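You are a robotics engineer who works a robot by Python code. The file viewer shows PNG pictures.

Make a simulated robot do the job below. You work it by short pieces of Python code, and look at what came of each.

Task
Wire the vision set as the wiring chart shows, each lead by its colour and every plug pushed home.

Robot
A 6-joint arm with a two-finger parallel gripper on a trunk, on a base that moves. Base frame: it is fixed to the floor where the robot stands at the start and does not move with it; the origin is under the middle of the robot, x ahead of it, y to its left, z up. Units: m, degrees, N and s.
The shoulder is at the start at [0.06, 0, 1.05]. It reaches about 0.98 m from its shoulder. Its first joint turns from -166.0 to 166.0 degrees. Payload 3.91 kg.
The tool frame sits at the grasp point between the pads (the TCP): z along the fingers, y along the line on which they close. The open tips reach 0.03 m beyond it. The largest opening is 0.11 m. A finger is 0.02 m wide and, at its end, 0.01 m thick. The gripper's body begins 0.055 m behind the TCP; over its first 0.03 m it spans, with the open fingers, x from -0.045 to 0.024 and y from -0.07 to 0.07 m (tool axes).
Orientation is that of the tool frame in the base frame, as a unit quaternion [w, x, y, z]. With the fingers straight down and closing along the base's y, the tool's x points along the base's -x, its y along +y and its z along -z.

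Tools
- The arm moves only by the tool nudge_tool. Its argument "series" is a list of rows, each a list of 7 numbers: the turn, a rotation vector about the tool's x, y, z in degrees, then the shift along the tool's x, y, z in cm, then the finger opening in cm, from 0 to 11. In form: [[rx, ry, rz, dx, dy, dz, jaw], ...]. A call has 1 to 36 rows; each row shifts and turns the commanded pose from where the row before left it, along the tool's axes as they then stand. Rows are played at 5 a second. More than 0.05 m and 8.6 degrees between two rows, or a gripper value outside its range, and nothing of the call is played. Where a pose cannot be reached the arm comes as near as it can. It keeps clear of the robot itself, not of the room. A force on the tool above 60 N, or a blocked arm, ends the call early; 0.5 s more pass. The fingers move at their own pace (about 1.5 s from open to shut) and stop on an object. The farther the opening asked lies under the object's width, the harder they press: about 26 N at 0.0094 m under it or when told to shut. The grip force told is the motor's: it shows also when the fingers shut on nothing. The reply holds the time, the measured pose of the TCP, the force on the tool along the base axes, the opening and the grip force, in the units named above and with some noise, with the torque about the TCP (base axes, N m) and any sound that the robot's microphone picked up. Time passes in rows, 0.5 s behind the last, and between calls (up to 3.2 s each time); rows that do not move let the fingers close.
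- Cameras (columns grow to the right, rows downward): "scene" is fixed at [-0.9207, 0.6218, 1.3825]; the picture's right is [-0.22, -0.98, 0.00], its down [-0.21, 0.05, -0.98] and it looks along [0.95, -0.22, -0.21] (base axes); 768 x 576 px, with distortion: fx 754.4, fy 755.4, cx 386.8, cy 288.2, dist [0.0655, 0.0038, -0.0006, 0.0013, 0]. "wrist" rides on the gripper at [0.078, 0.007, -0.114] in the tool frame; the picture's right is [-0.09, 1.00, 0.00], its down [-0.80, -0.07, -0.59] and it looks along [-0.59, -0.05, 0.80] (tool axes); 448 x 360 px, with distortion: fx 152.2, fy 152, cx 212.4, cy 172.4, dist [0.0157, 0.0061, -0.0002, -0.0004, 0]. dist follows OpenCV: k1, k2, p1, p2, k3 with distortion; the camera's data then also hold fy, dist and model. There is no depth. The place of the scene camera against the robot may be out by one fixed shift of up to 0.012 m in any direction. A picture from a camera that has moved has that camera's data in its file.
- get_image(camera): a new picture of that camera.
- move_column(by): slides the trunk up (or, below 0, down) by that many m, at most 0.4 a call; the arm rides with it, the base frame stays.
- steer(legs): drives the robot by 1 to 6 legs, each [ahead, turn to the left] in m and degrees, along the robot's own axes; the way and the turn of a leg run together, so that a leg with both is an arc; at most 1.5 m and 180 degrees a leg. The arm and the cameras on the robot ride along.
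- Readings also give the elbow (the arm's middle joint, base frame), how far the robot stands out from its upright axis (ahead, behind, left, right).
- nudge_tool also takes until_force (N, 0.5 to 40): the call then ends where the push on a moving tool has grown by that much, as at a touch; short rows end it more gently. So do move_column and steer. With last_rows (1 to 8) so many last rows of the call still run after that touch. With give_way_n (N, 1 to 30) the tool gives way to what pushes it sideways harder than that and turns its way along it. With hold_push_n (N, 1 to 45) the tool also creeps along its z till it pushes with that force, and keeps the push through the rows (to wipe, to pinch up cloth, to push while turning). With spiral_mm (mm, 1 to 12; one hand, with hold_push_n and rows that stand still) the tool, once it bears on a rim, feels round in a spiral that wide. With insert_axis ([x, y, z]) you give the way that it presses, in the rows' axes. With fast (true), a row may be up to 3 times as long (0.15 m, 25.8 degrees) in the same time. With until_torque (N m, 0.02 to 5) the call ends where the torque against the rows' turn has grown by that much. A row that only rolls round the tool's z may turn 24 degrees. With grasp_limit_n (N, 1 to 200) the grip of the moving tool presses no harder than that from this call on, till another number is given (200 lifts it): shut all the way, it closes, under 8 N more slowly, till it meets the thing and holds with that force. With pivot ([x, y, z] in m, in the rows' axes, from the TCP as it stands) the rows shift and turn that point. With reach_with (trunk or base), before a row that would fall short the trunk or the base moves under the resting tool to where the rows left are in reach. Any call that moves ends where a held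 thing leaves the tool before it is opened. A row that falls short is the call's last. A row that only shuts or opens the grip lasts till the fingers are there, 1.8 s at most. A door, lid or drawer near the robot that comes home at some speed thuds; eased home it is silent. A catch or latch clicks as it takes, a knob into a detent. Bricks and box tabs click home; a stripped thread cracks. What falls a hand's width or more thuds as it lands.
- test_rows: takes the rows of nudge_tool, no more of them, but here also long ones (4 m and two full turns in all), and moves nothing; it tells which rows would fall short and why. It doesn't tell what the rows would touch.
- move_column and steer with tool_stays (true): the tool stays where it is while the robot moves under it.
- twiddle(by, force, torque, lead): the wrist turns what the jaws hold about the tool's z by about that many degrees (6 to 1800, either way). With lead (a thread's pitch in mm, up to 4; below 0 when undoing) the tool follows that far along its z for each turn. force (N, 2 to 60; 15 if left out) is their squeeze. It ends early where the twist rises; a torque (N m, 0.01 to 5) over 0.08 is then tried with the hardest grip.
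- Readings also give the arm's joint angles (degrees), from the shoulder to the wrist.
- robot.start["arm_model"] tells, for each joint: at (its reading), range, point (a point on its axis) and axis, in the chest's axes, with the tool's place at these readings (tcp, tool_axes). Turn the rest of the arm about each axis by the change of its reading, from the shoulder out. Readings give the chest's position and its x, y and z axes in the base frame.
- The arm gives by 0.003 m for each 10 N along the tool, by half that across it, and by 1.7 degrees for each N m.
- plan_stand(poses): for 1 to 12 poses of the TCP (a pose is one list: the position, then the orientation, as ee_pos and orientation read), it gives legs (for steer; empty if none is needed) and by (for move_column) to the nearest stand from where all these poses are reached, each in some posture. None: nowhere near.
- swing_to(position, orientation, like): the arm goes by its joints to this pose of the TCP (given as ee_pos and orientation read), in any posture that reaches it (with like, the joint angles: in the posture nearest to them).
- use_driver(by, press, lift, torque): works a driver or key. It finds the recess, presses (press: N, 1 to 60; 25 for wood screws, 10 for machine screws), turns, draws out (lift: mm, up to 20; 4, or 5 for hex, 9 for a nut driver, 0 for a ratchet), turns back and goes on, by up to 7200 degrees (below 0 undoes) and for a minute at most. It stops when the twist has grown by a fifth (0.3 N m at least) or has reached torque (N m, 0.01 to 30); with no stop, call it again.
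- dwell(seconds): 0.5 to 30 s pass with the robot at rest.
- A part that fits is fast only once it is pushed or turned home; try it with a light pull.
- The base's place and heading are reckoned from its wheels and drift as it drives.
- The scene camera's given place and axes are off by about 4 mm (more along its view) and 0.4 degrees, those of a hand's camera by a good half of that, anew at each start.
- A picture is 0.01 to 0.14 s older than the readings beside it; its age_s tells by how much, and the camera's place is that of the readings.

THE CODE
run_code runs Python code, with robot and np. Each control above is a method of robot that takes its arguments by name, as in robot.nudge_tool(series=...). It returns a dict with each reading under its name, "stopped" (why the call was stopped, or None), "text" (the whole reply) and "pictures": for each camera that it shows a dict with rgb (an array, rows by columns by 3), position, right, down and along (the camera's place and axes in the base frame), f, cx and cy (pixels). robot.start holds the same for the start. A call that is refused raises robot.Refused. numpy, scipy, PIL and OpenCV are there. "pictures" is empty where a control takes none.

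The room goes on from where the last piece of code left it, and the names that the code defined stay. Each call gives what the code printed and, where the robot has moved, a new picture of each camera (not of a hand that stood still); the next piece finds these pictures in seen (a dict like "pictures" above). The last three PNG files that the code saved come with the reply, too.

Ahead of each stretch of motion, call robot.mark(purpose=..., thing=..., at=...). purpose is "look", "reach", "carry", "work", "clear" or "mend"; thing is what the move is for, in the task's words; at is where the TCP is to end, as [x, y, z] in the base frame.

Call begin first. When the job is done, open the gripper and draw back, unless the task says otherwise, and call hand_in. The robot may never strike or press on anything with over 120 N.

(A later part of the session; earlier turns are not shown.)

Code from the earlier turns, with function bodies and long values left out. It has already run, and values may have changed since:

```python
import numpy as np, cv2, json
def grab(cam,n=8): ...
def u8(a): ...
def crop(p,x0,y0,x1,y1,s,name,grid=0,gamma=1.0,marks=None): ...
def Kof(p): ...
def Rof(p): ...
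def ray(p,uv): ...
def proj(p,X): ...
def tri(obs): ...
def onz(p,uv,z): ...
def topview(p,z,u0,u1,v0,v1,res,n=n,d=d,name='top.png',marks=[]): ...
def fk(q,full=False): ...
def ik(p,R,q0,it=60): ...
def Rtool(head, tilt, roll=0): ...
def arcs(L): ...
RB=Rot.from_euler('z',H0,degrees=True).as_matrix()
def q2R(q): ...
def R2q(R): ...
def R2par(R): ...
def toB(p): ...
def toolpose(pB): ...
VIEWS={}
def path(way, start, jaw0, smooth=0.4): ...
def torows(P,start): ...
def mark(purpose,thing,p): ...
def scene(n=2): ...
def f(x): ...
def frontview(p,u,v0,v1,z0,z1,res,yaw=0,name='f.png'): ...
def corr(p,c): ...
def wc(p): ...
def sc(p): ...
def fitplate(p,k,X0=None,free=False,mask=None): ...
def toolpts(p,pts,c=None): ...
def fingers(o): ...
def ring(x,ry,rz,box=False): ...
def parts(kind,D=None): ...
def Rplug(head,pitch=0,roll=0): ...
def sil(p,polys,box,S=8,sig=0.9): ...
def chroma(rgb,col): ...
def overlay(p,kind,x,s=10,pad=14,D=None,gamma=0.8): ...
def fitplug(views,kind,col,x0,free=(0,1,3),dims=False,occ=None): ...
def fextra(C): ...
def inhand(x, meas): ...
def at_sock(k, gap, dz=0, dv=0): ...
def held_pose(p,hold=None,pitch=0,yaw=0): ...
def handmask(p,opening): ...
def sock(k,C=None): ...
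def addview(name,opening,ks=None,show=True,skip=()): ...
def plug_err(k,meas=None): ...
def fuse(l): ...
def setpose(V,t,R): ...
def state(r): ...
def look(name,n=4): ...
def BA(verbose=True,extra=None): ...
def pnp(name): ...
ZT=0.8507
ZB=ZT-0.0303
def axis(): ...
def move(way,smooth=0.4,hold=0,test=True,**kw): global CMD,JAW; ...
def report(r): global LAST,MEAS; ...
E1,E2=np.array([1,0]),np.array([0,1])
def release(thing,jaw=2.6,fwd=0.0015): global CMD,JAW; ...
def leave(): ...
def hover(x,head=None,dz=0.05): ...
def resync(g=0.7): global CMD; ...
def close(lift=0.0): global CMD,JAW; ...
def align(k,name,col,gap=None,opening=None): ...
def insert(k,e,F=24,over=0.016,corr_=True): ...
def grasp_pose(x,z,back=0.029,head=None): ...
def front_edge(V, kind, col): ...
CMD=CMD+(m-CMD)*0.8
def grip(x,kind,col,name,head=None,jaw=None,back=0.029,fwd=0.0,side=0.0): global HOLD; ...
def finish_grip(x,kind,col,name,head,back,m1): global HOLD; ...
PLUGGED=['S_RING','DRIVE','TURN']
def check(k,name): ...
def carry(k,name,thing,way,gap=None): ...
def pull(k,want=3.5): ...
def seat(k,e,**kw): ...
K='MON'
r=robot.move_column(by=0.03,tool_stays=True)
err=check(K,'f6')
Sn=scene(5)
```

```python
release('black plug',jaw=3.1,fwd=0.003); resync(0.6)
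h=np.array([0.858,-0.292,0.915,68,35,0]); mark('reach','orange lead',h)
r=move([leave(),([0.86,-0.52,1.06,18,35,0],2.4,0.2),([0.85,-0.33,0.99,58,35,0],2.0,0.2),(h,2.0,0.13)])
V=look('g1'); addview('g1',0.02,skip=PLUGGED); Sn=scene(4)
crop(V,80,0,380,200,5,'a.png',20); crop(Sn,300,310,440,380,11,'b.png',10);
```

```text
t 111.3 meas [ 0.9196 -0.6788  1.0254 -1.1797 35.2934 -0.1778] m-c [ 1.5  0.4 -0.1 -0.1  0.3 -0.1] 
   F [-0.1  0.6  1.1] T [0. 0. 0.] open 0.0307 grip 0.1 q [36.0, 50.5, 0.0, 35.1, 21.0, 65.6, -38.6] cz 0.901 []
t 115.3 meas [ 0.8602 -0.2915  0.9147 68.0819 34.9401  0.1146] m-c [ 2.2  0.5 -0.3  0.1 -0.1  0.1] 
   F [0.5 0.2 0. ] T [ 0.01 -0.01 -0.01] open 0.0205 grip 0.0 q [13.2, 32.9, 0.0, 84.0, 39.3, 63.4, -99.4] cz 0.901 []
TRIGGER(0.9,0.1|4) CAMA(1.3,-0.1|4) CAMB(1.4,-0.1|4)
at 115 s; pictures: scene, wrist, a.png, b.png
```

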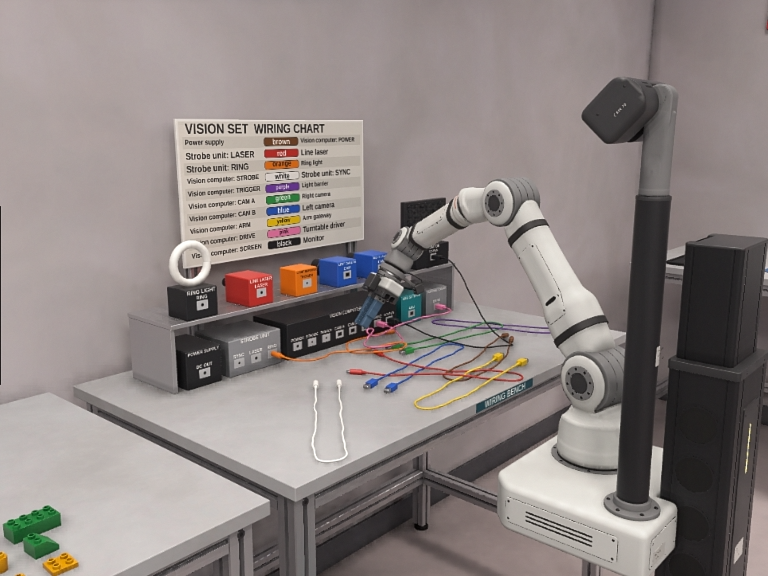

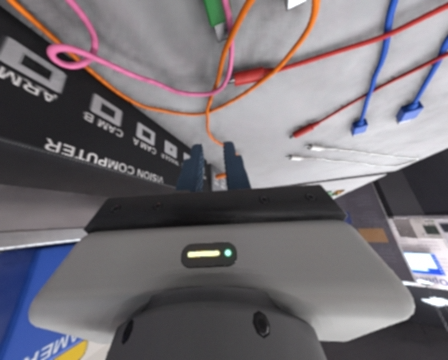

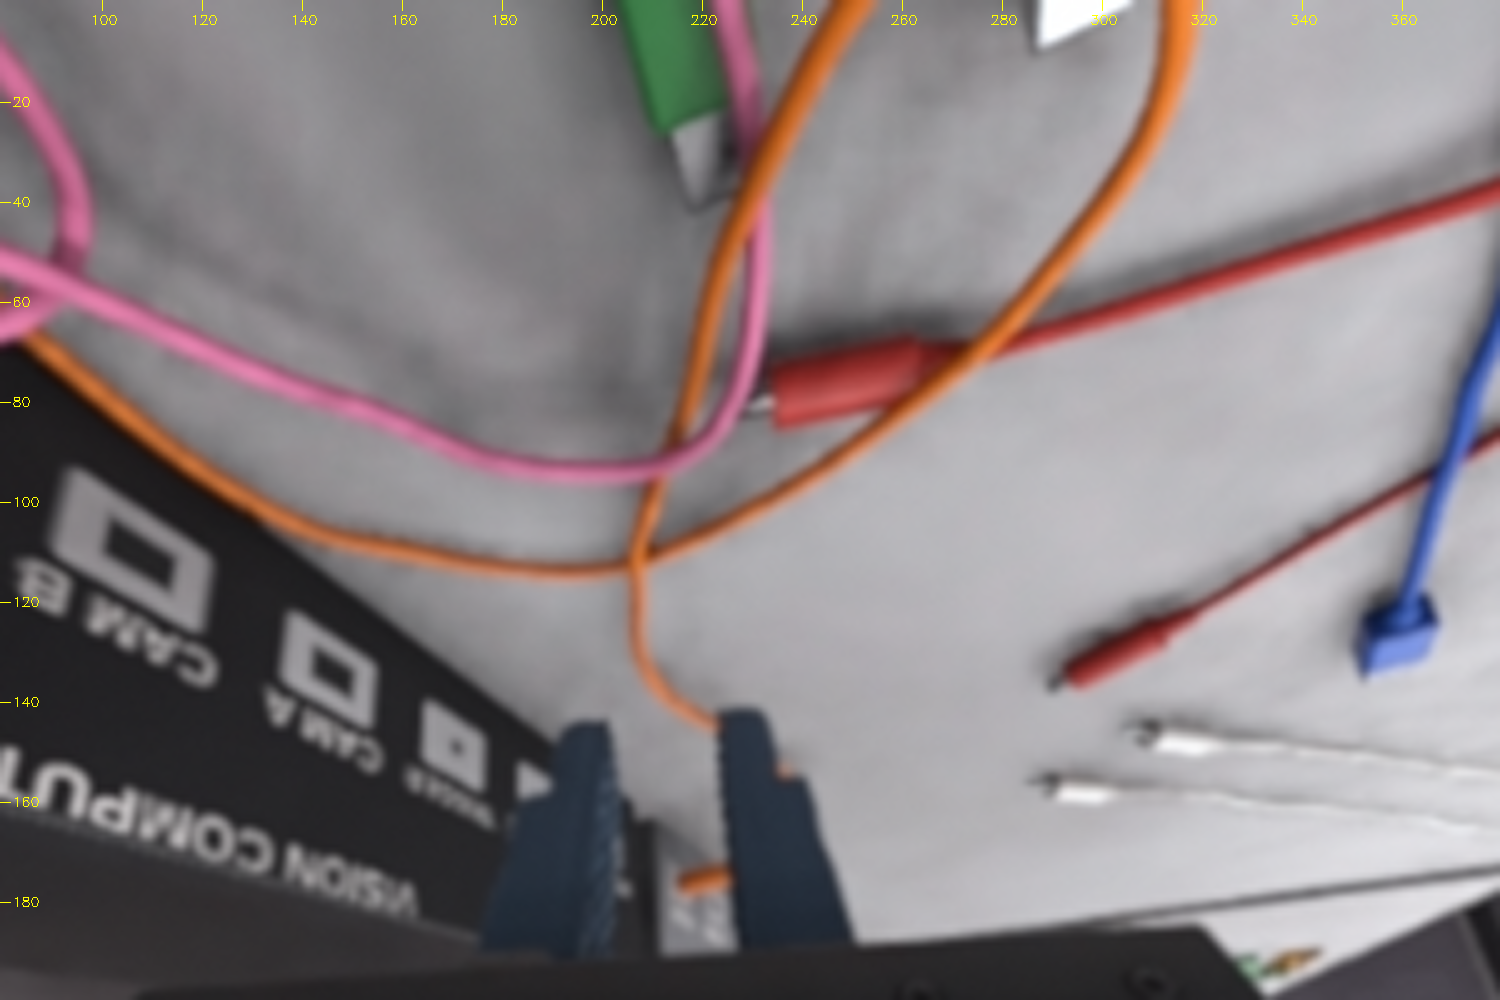

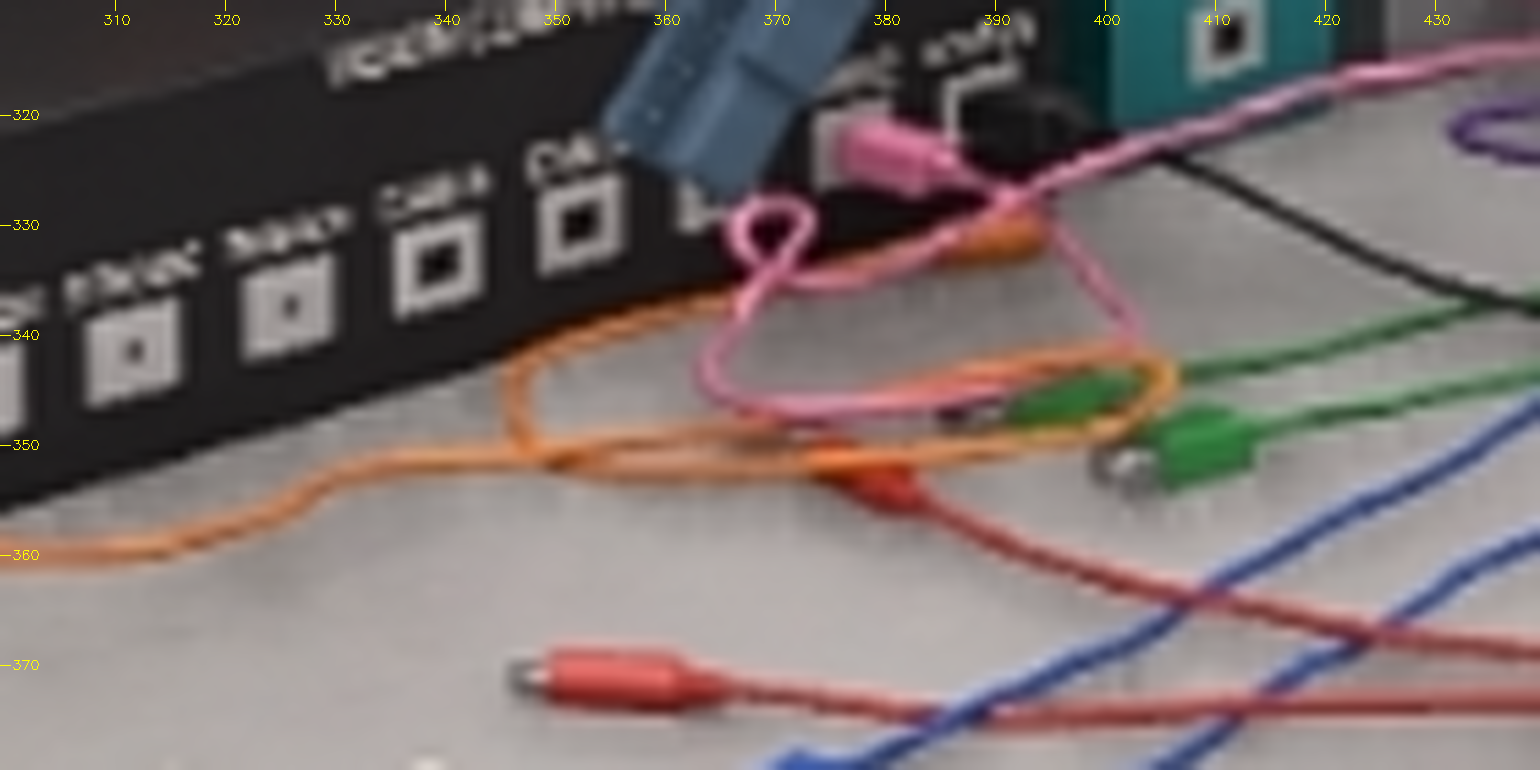

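```python
W=wc(VIEWS['g1']); Sc=sc(Sn)
def cable3d(W,Sc,uv,col,zs=np.arange(0.820,0.87,0.001)):
    I=chroma(Sc['rgb'],col).astype(np.float32); pts=np.array([onz(W,uv,z) for z in zs]); q=proj(Sc,pts).astype(np.float32)
    s=cv2.remap(I,q[None,:,0],q[None,:,1],cv2.INTER_LINEAR)[0]; i=np.argmax(s); return pts[i],s[i]
for uv in [(212,97),(209,105),(207,112),(206.7,118),(206.7,124),(208,131),(212,138),(220,143)]: print(uv,*cable3d(W,Sc,uv,'orange',np.arange(0.820,0.84,0.0005)))
```

```text
(212, 97) [ 0.8601 -0.2834  0.8275] 0.4931308
(209, 105) [ 0.8695 -0.2723  0.8255] 0.5150932
(207, 112) [ 0.8783 -0.2606  0.8235] 0.74269176
(206.7, 118) [ 0.8834 -0.252   0.825 ] 0.6757704
(206.7, 124) [ 0.8854 -0.2489  0.832 ] 0.5862956
(208, 131) [ 0.8951 -0.2258  0.8265] 0.5356755
(212, 138) [ 0.8977 -0.2067  0.828 ] 0.4651313
(220, 143) [ 0.8934 -0.1828  0.827 ] 0.51738846
at 115 s; pictures: none, as the robot has not moved
```

```python
resync(0.85)
def pinch(pt,head,thing,jaw=2.0,z=None,via=[]):
    a=np.radians(head); g=np.array([pt[0]-0.0102*np.cos(a),pt[1]-0.0102*np.sin(a),z or ZT+0.0005,head,35,0]); mark('reach',thing,g)
    r=move(via+[(g+[0,0,0.02,0,0,0],jaw,0.08),(g,jaw,0.03)])
    if (RB.T@np.array(r['wrist_force']))[2]>5: print('PRESSING'); return
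    close()
pinch([0.890,-0.238],67,'orange lead')
V=look('g2'); crop(V,130,60,300,200,7,'a.png',20,gamma=0.7);
```

```text
t 117.8 meas [ 0.886  -0.2484  0.8502 67.0217 34.8656  0.1821] m-c [-0.  -1.  -1.   0.  -0.1  0.2] 
   F [ 0.5 -0.3 -0.1] T [ 0.01 -0.01  0.03] open 0.0205 grip 0.0 q [8.6, 38.9, 0.0, 84.2, 42.2, 55.6, -99.7] cz 0.901 []
t 118.5 meas [ 0.8863 -0.2484  0.8504 67.0187 34.8752  0.1399] m-c [ 0.3 -1.  -0.8  0.  -0.1  0.1] 
   F [ 0.2 -0.5  0.2] T [ 0.   -0.03 -0.01] open 0.003 grip 26.3 q [8.6, 38.9, 0.0, 84.1, 42.2, 55.6, -99.7] cz 0.901 ['mean force: [0.82, -0.01, 0.11]']
at 119 s; pictures: scene, wrist, a.png
```

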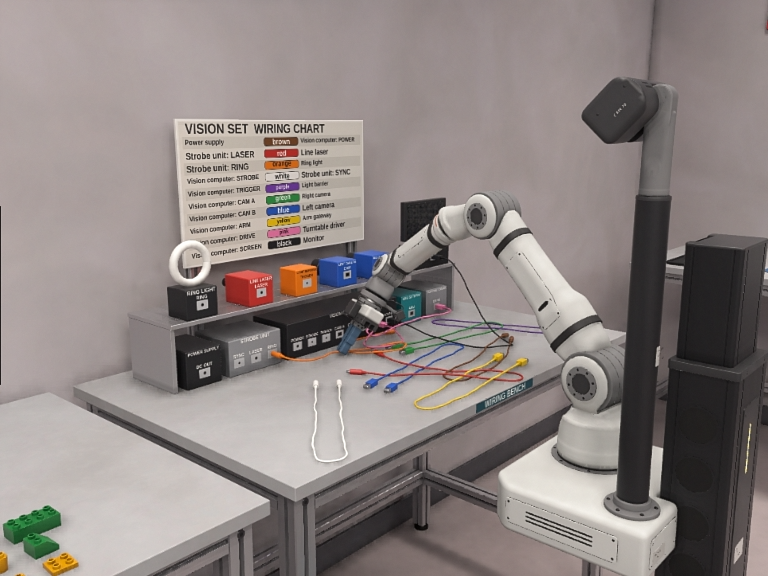

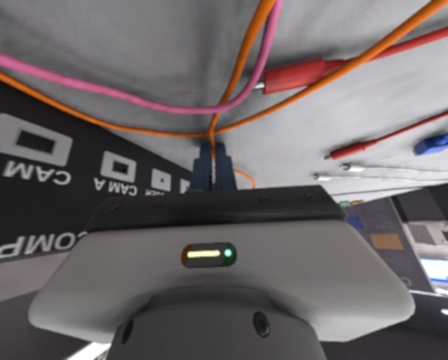

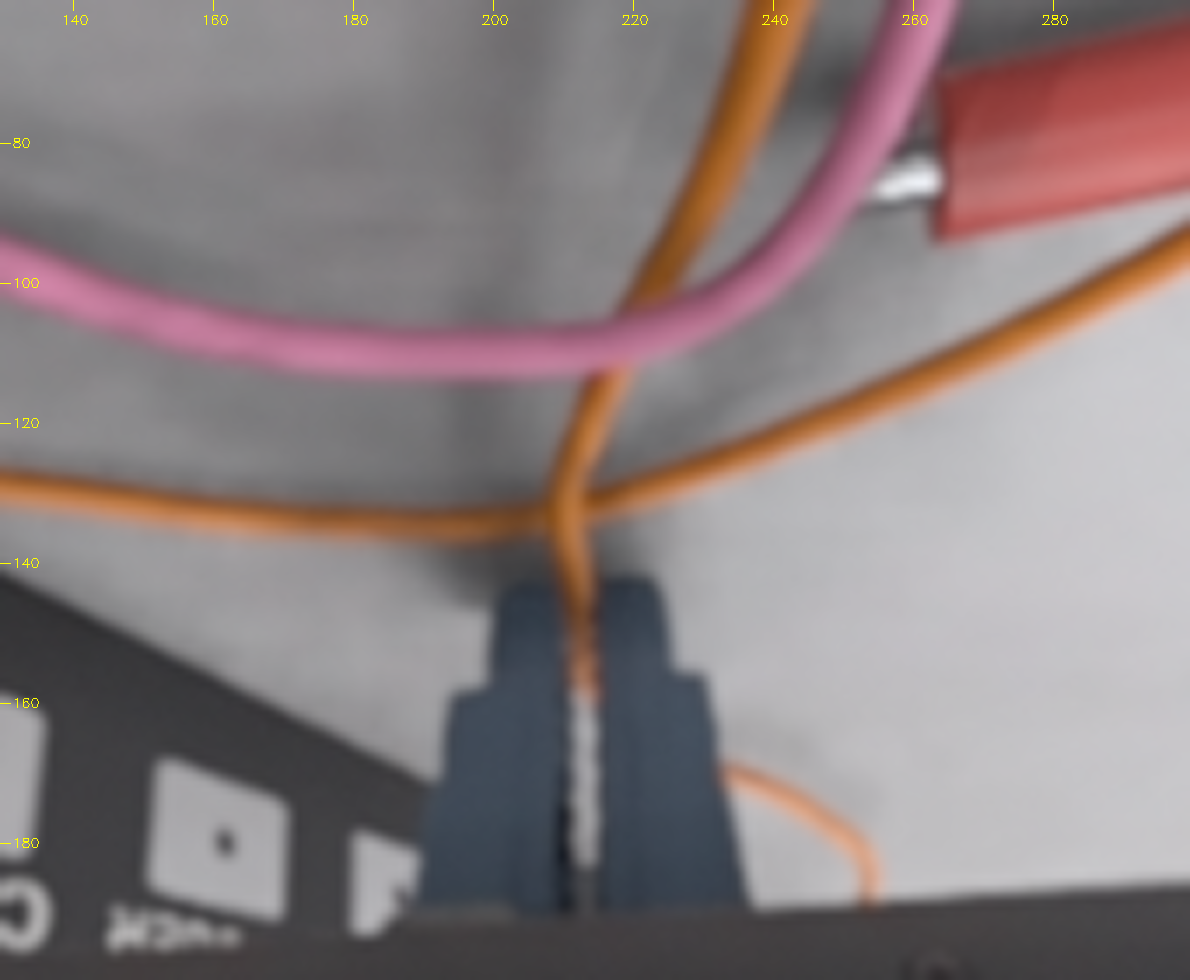

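```python
mark('work','orange lead, drawn out of the pink loop',[0.825,0.06,0.885])
r=move([(CMD+[-0.008,0.005,0.035,0,0,0],0,0.07),([0.825,-0.12,0.895,55,35,0],0,0.09),([0.82,-0.03,0.895,40,35,0],0,0.09)])
Sn=scene(2); crop(Sn,220,280,480,420,7,'b.png',20);
```

```text
t 122.5 meas [ 0.8189 -0.03    0.8966 40.1843 35.1148 -0.1157] m-c [-1.1  0.   1.6  0.2  0.1 -0.1] 
   F [0.1 0.2 0.5] T [-0.06 -0.02 -0.01] open 0.003 grip 26.1 q [-17.9, 23.9, 0.0, 102.2, 31.9, 24.1, -48.1] cz 0.901 []
at 123 s; pictures: scene, wrist, b.png
```

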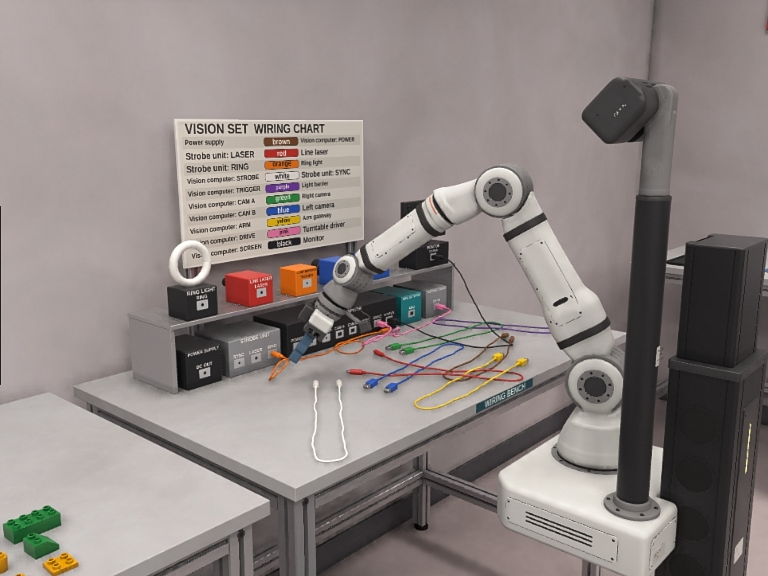

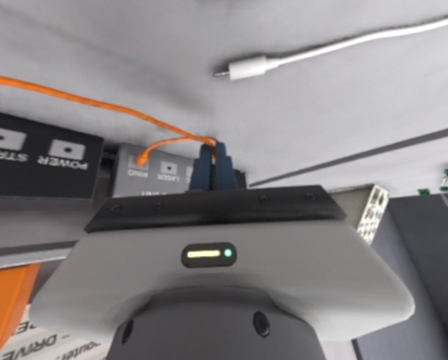

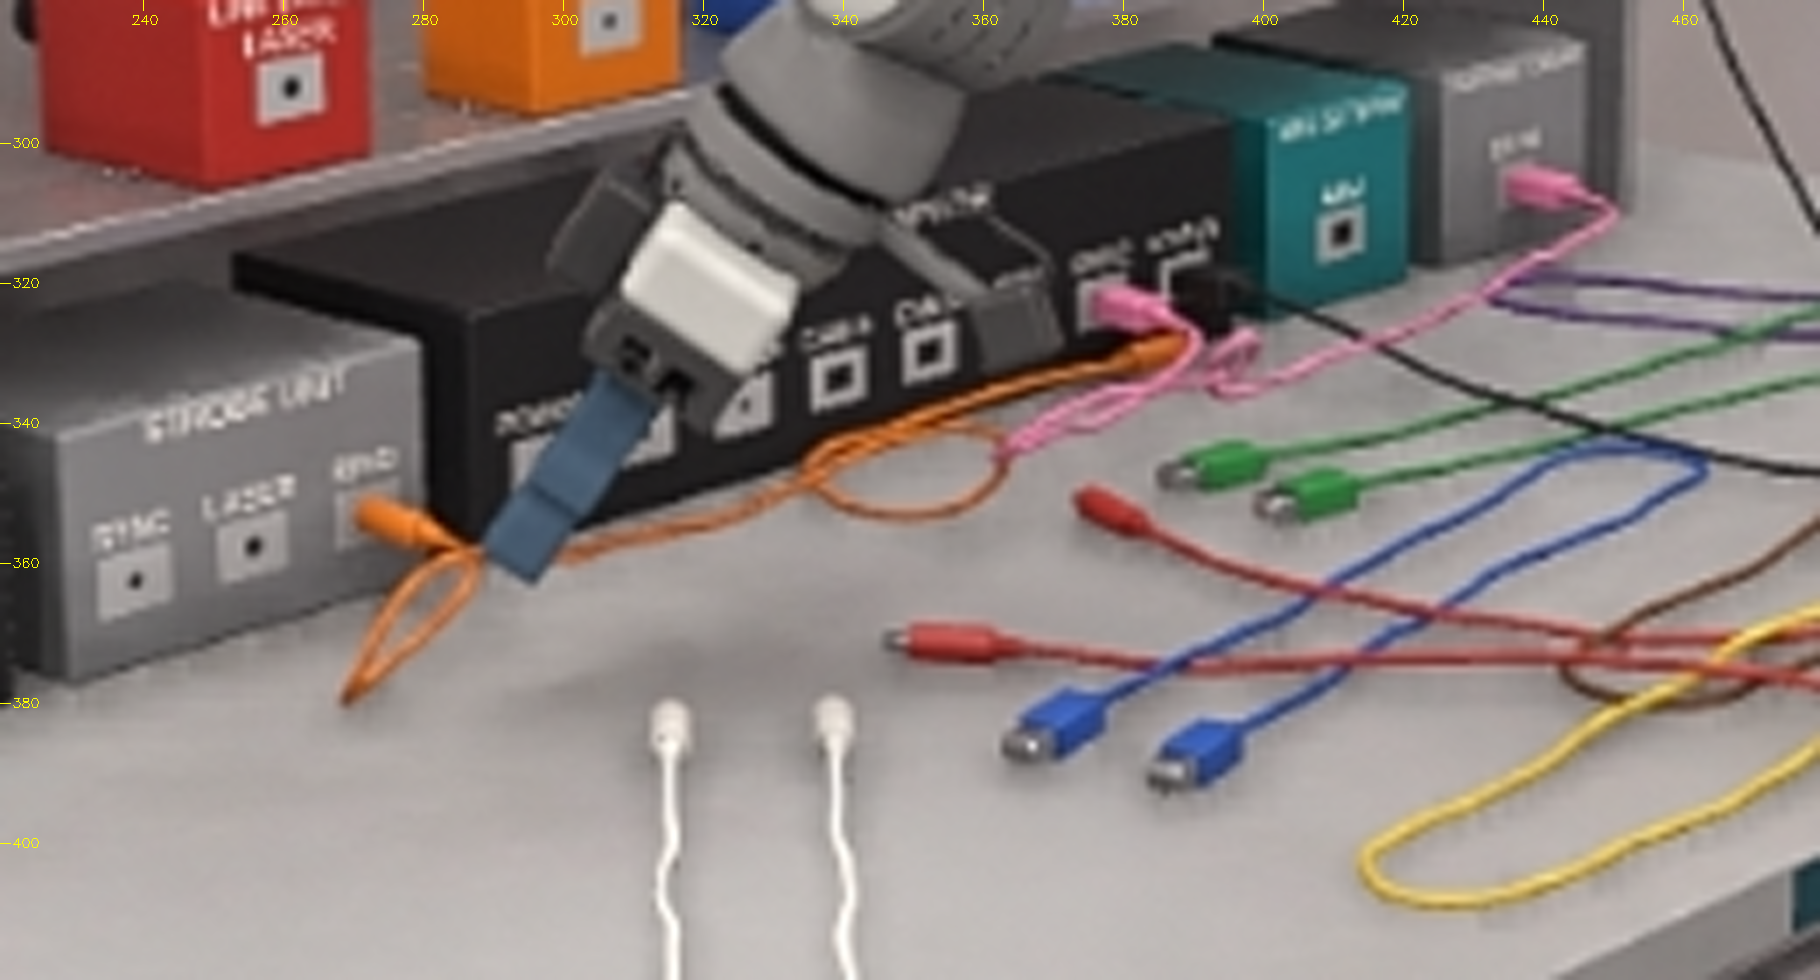

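```python
r=move([([0.835,0.08,0.875,15,35,0],0,0.07)],hold=1)
Sn=scene(3); crop(Sn,200,280,460,420,7,'b.png',20);
V=look('g3'); crop(V,0,0,300,200,5,'a.png',20,gamma=0.8);
```

```text
t 125.8 meas [ 0.835   0.0796  0.8745 15.2299 35.0028 -0.1327] m-c [ 0.  -0.4 -0.5  0.2  0.  -0.1] 
   F [-0.1  0.2  0. ] T [-0.03 -0.03  0.01] open 0.003 grip 25.7 q [-32.9, 33.0, 0.0, 90.6, -25.0, 24.7, 37.6] cz 0.901 []
at 126 s; pictures: scene, wrist, b.png, a.png
```

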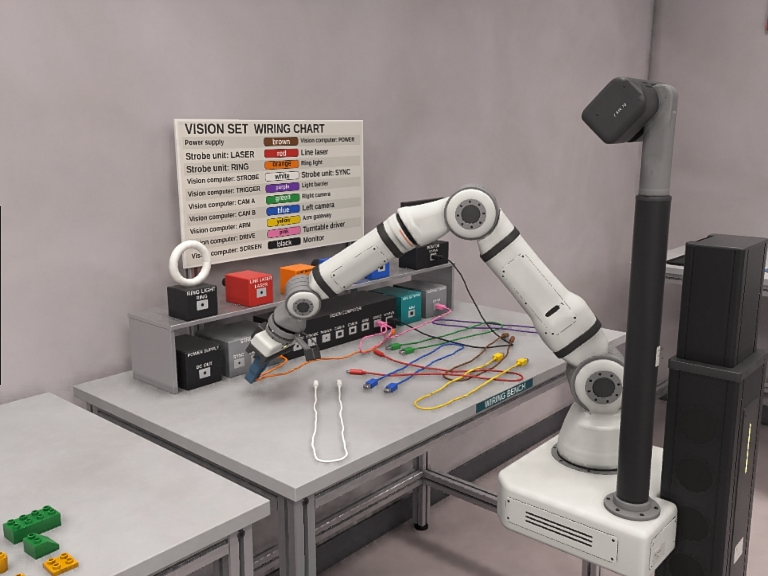

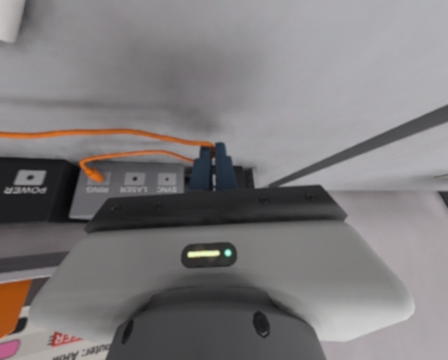

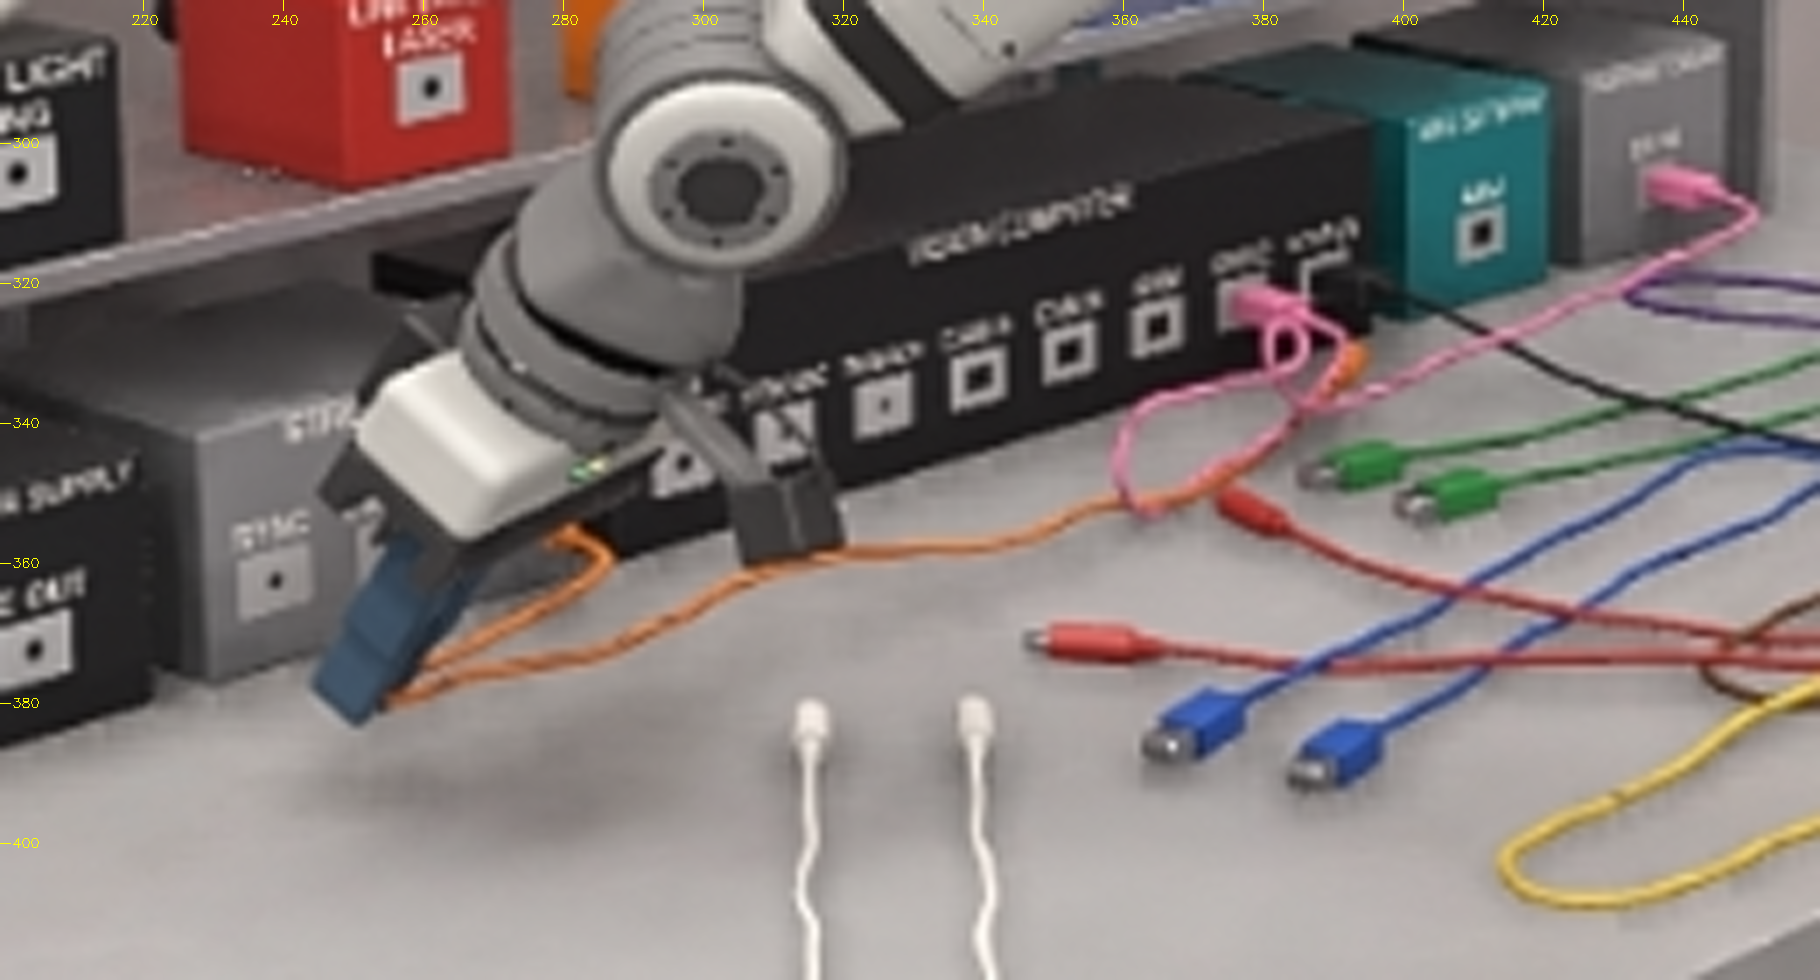

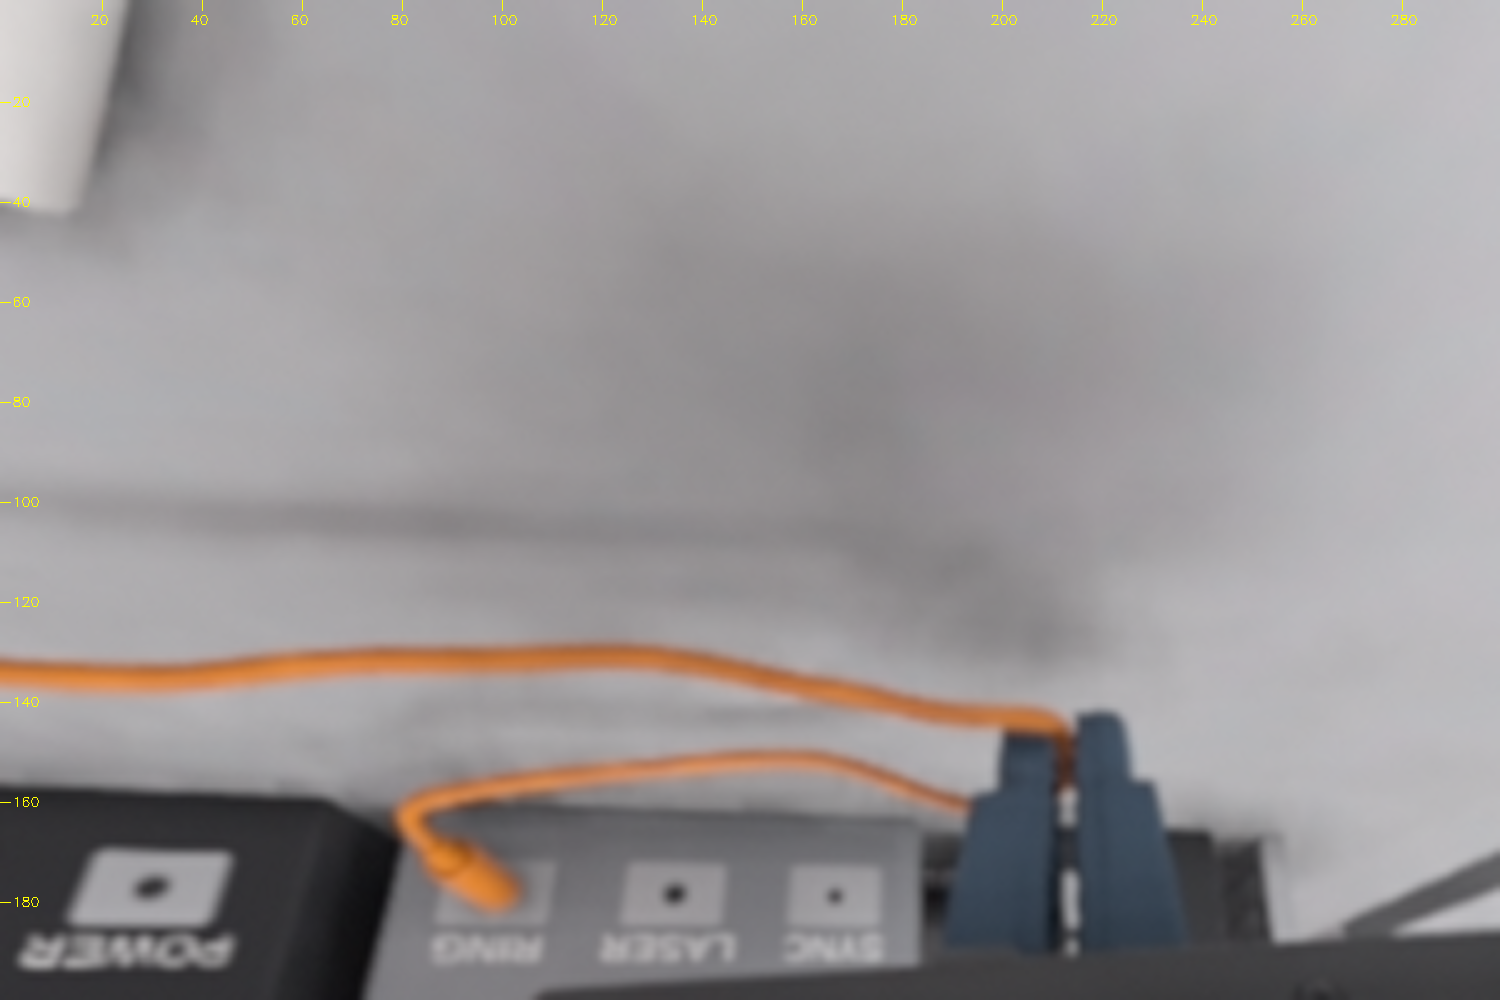

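```python
mark('clear','orange lead',CMD)
c=CMD+[0,0,-0.012,0,0,0]
r=robot.nudge_tool(series=torows([np.r_[c,0],np.r_[c,2.2]],CMD)); CMD=c;JAW=2.2; report(r)
h=np.array([0.862,-0.215,0.915,78,35,0]); mark('reach','orange lead',h)
r=move([(CMD+[-0.005,0,0.05,0,0,0],2.2,0.12),([0.85,-0.08,0.945,50,35,0],2.2,0.2),(h,2.2,0.15)])
V=look('g4'); addview('g4',0.022,skip=PLUGGED); Sn=scene(4)
crop(V,80,0,380,200,5,'a.png',20); crop(Sn,220,300,440,400,8,'b.png',10);
```

```text
t 127.1 meas [ 0.8344  0.0788  0.8626 14.724  34.9255 -0.1537] m-c [-0.6 -1.2 -0.4 -0.3 -0.1 -0.2] 
   F [ 0.1 -0.4 -0.1] T [ 0.   -0.01 -0.02] open 0.0219 grip 0.3 q [-32.9, 33.7, 0.0, 91.4, -26.9, 23.7, 40.0] cz 0.901 []
t 130.3 meas [ 0.8608 -0.2169  0.9152 77.85   35.0942  0.0649] m-c [-1.2 -1.9  0.2 -0.1  0.1  0.1] 
   F [-0.3  0.2  0.3] T [ 0.03 -0.03  0.02] open 0.0219 grip 0.0 q [6.4, 34.0, 0.0, 82.1, 38.9, 65.7, -101.3] cz 0.901 []
POWER(-0.0,0.5|4) STROBE(0.0,0.3|4) TRIGGER(0.5,0.1|4) CAMA(0.4,-0.1|6)
at 130 s; pictures: scene, wrist, a.png, b.png
```

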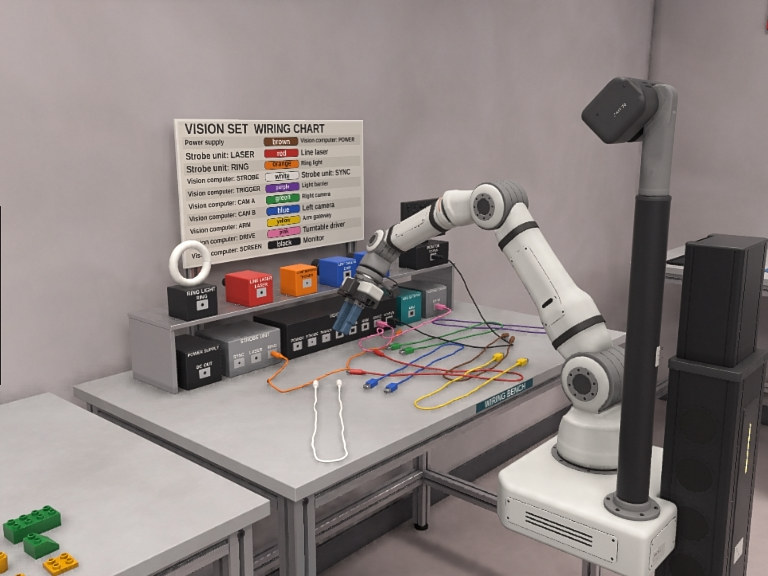

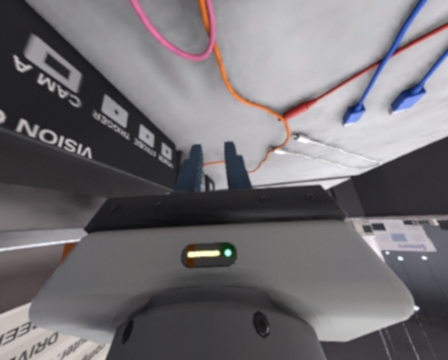

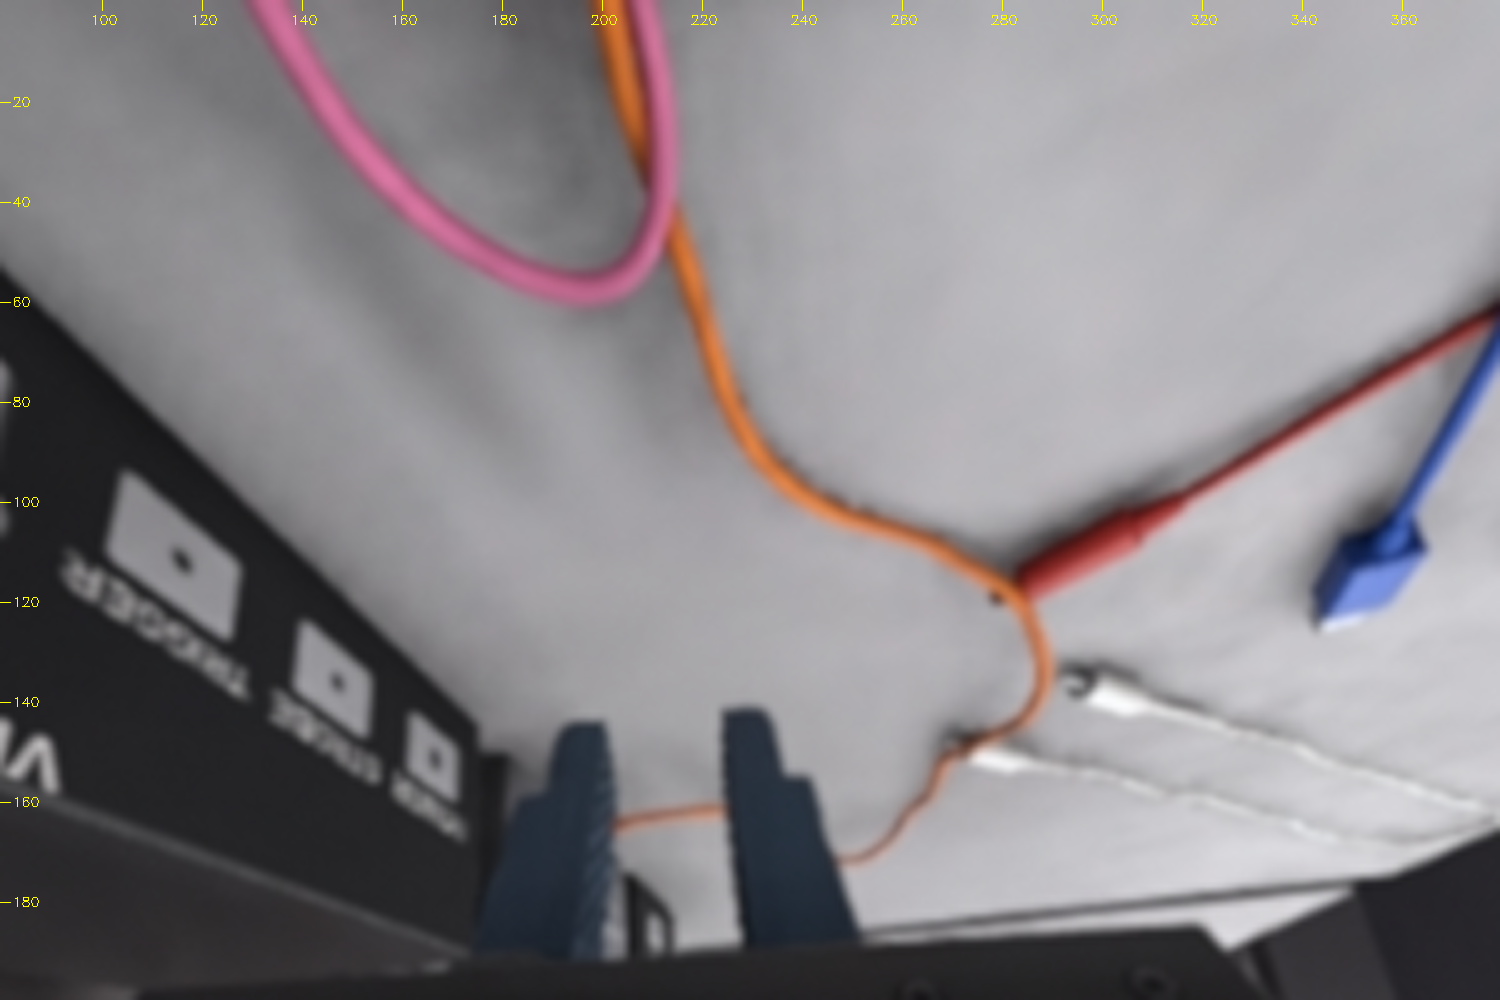

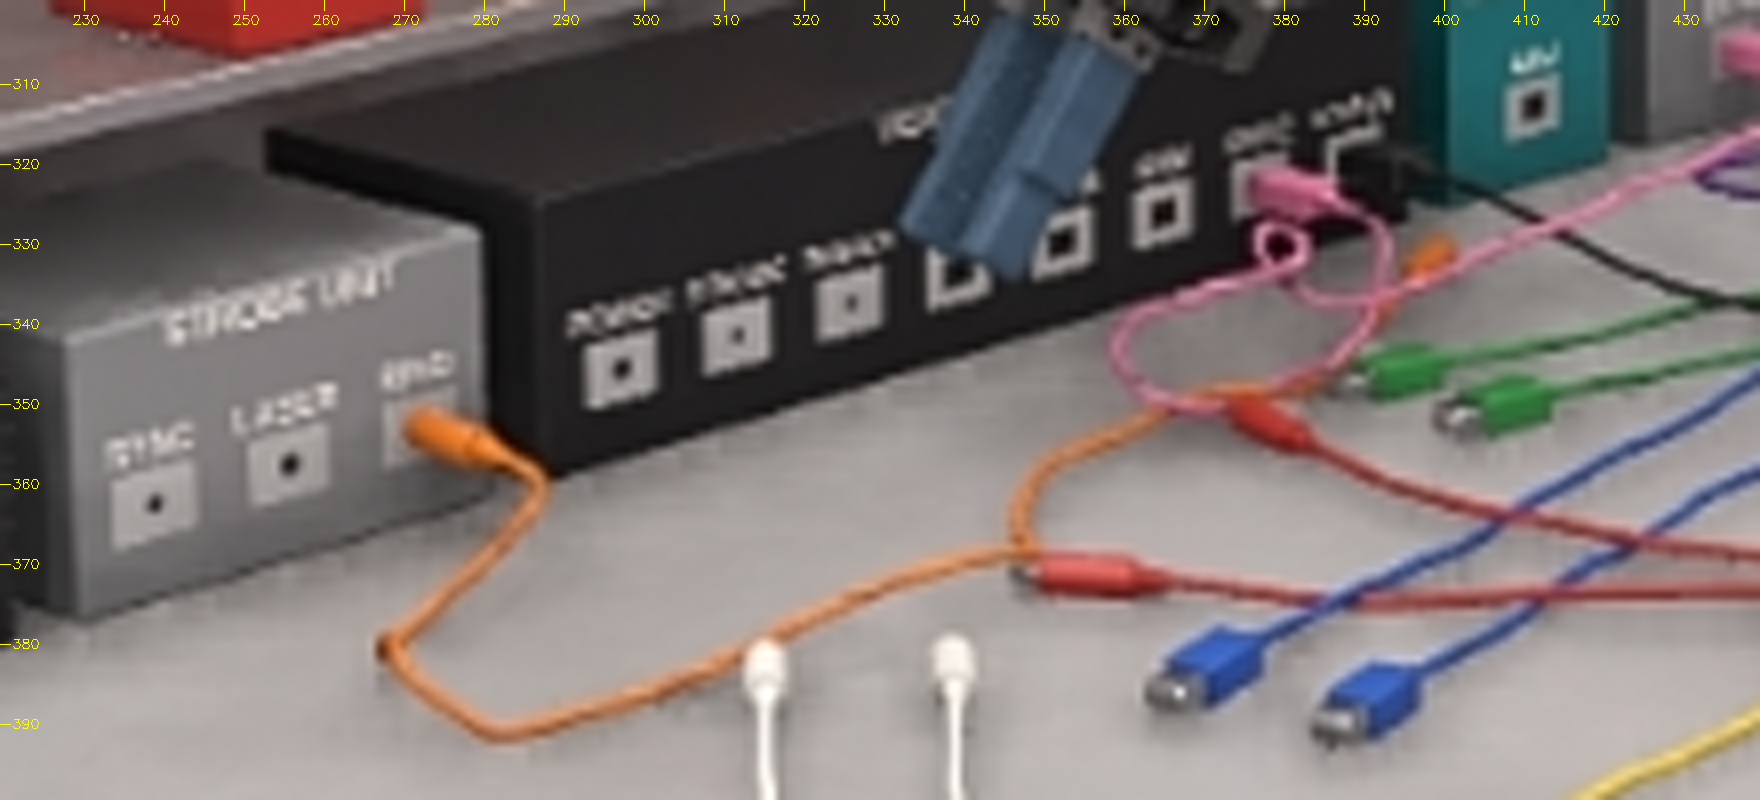

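```python
W=wc(VIEWS['g4']); Sc=sc(Sn)
pts=onz(W,[(214,45),(219,60),(223,73),(227,84),(233,93),(242,100)],ZB+0.002); print(pts)
print(cable3d(W,Sc,(197,57),'pink',np.arange(0.822,0.86,0.001)))
resync(0.85)
dd=pts[3]-pts[1]; hd=np.degrees(np.arctan2(dd[1],dd[0])); print(hd)
pinch((pts[2]+pts[3])/2,min(hd,92),'orange lead',z=ZT+0.0002)
V=look('g5'); crop(V,130,60,300,200,7,'a.png',20,gamma=0.7);
```

```text
[[ 0.8439 -0.2548  0.8224]
 [ 0.8428 -0.2418  0.8224]
 [ 0.842  -0.2285  0.8224]
 [ 0.8406 -0.2149  0.8224]
 [ 0.8362 -0.201   0.8224]
 [ 0.8274 -0.1869  0.8224]]
(array([ 0.8526, -0.2728,  0.857 ]), np.float32(0.28508642))
94.68340694758395
t 132.4 meas [ 0.8419 -0.2315  0.8513 91.9909 35.0772 -0.0705] m-c [ 0.3  0.4  0.4 -0.   0.1 -0.1] 
   F [ 1.1  0.  -0.1] T [ 0.01 -0.05  0.01] open 0.0199 grip 0.0 q [7.9, 39.4, 0.0, 83.2, 37.4, 68.9, -117.3] cz 0.901 []
t 133.4 meas [ 0.8423 -0.2314  0.8509 91.9928 35.0764 -0.0659] m-c [ 0.7  0.4 -0.  -0.   0.1 -0.1] 
   F [-0.   0.3  0. ] T [0.01 0.   0.02] open 0.0031 grip 26.3 q [7.9, 39.5, 0.0, 83.1, 37.4, 68.9, -117.3] cz 0.901 ['mean force: [-0.02, 0.17, -0.06]']
at 133 s; pictures: scene, wrist, a.png
```

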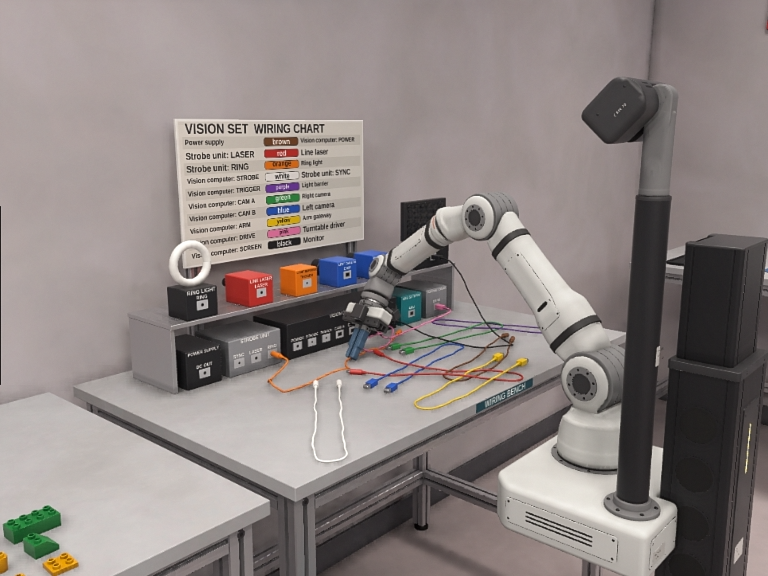

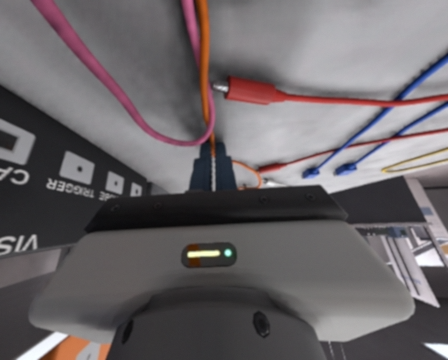

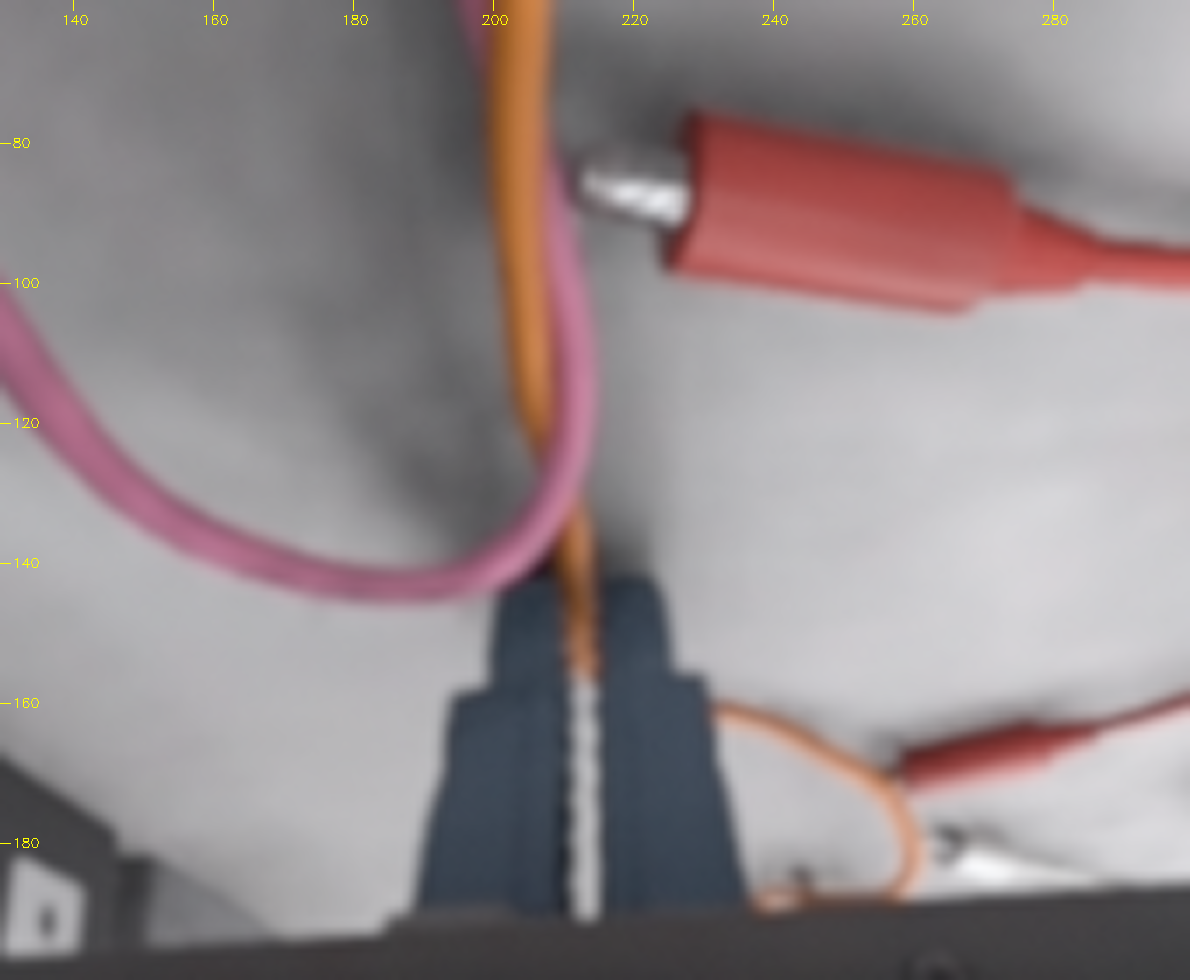

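```python
mark('work','orange lead, drawn out of the pink loop',[0.85,0.14,0.875])
r=move([(CMD+[0.002,0.02,0.02,0,0,0],0,0.07),([0.85,-0.09,0.90,88,35,0],0,0.09),([0.85,0.03,0.915,85,35,0],0,0.08)])
Sn=scene(2); crop(Sn,180,300,440,420,7,'b.png',20);
```

```text
t 137.8 meas [ 0.8503  0.0307  0.9134 85.1549 35.2617  0.0038] m-c [ 0.3  0.7 -1.6  0.2  0.3  0. ] 
   F [-0.4  0.  -0.3] T [-0.03  0.01  0.  ] open 0.0031 grip 26.5 q [-16.4, 37.9, 0.0, 75.6, 38.9, 58.8, -87.1] cz 0.901 []
at 138 s; pictures: scene, wrist, b.png
```

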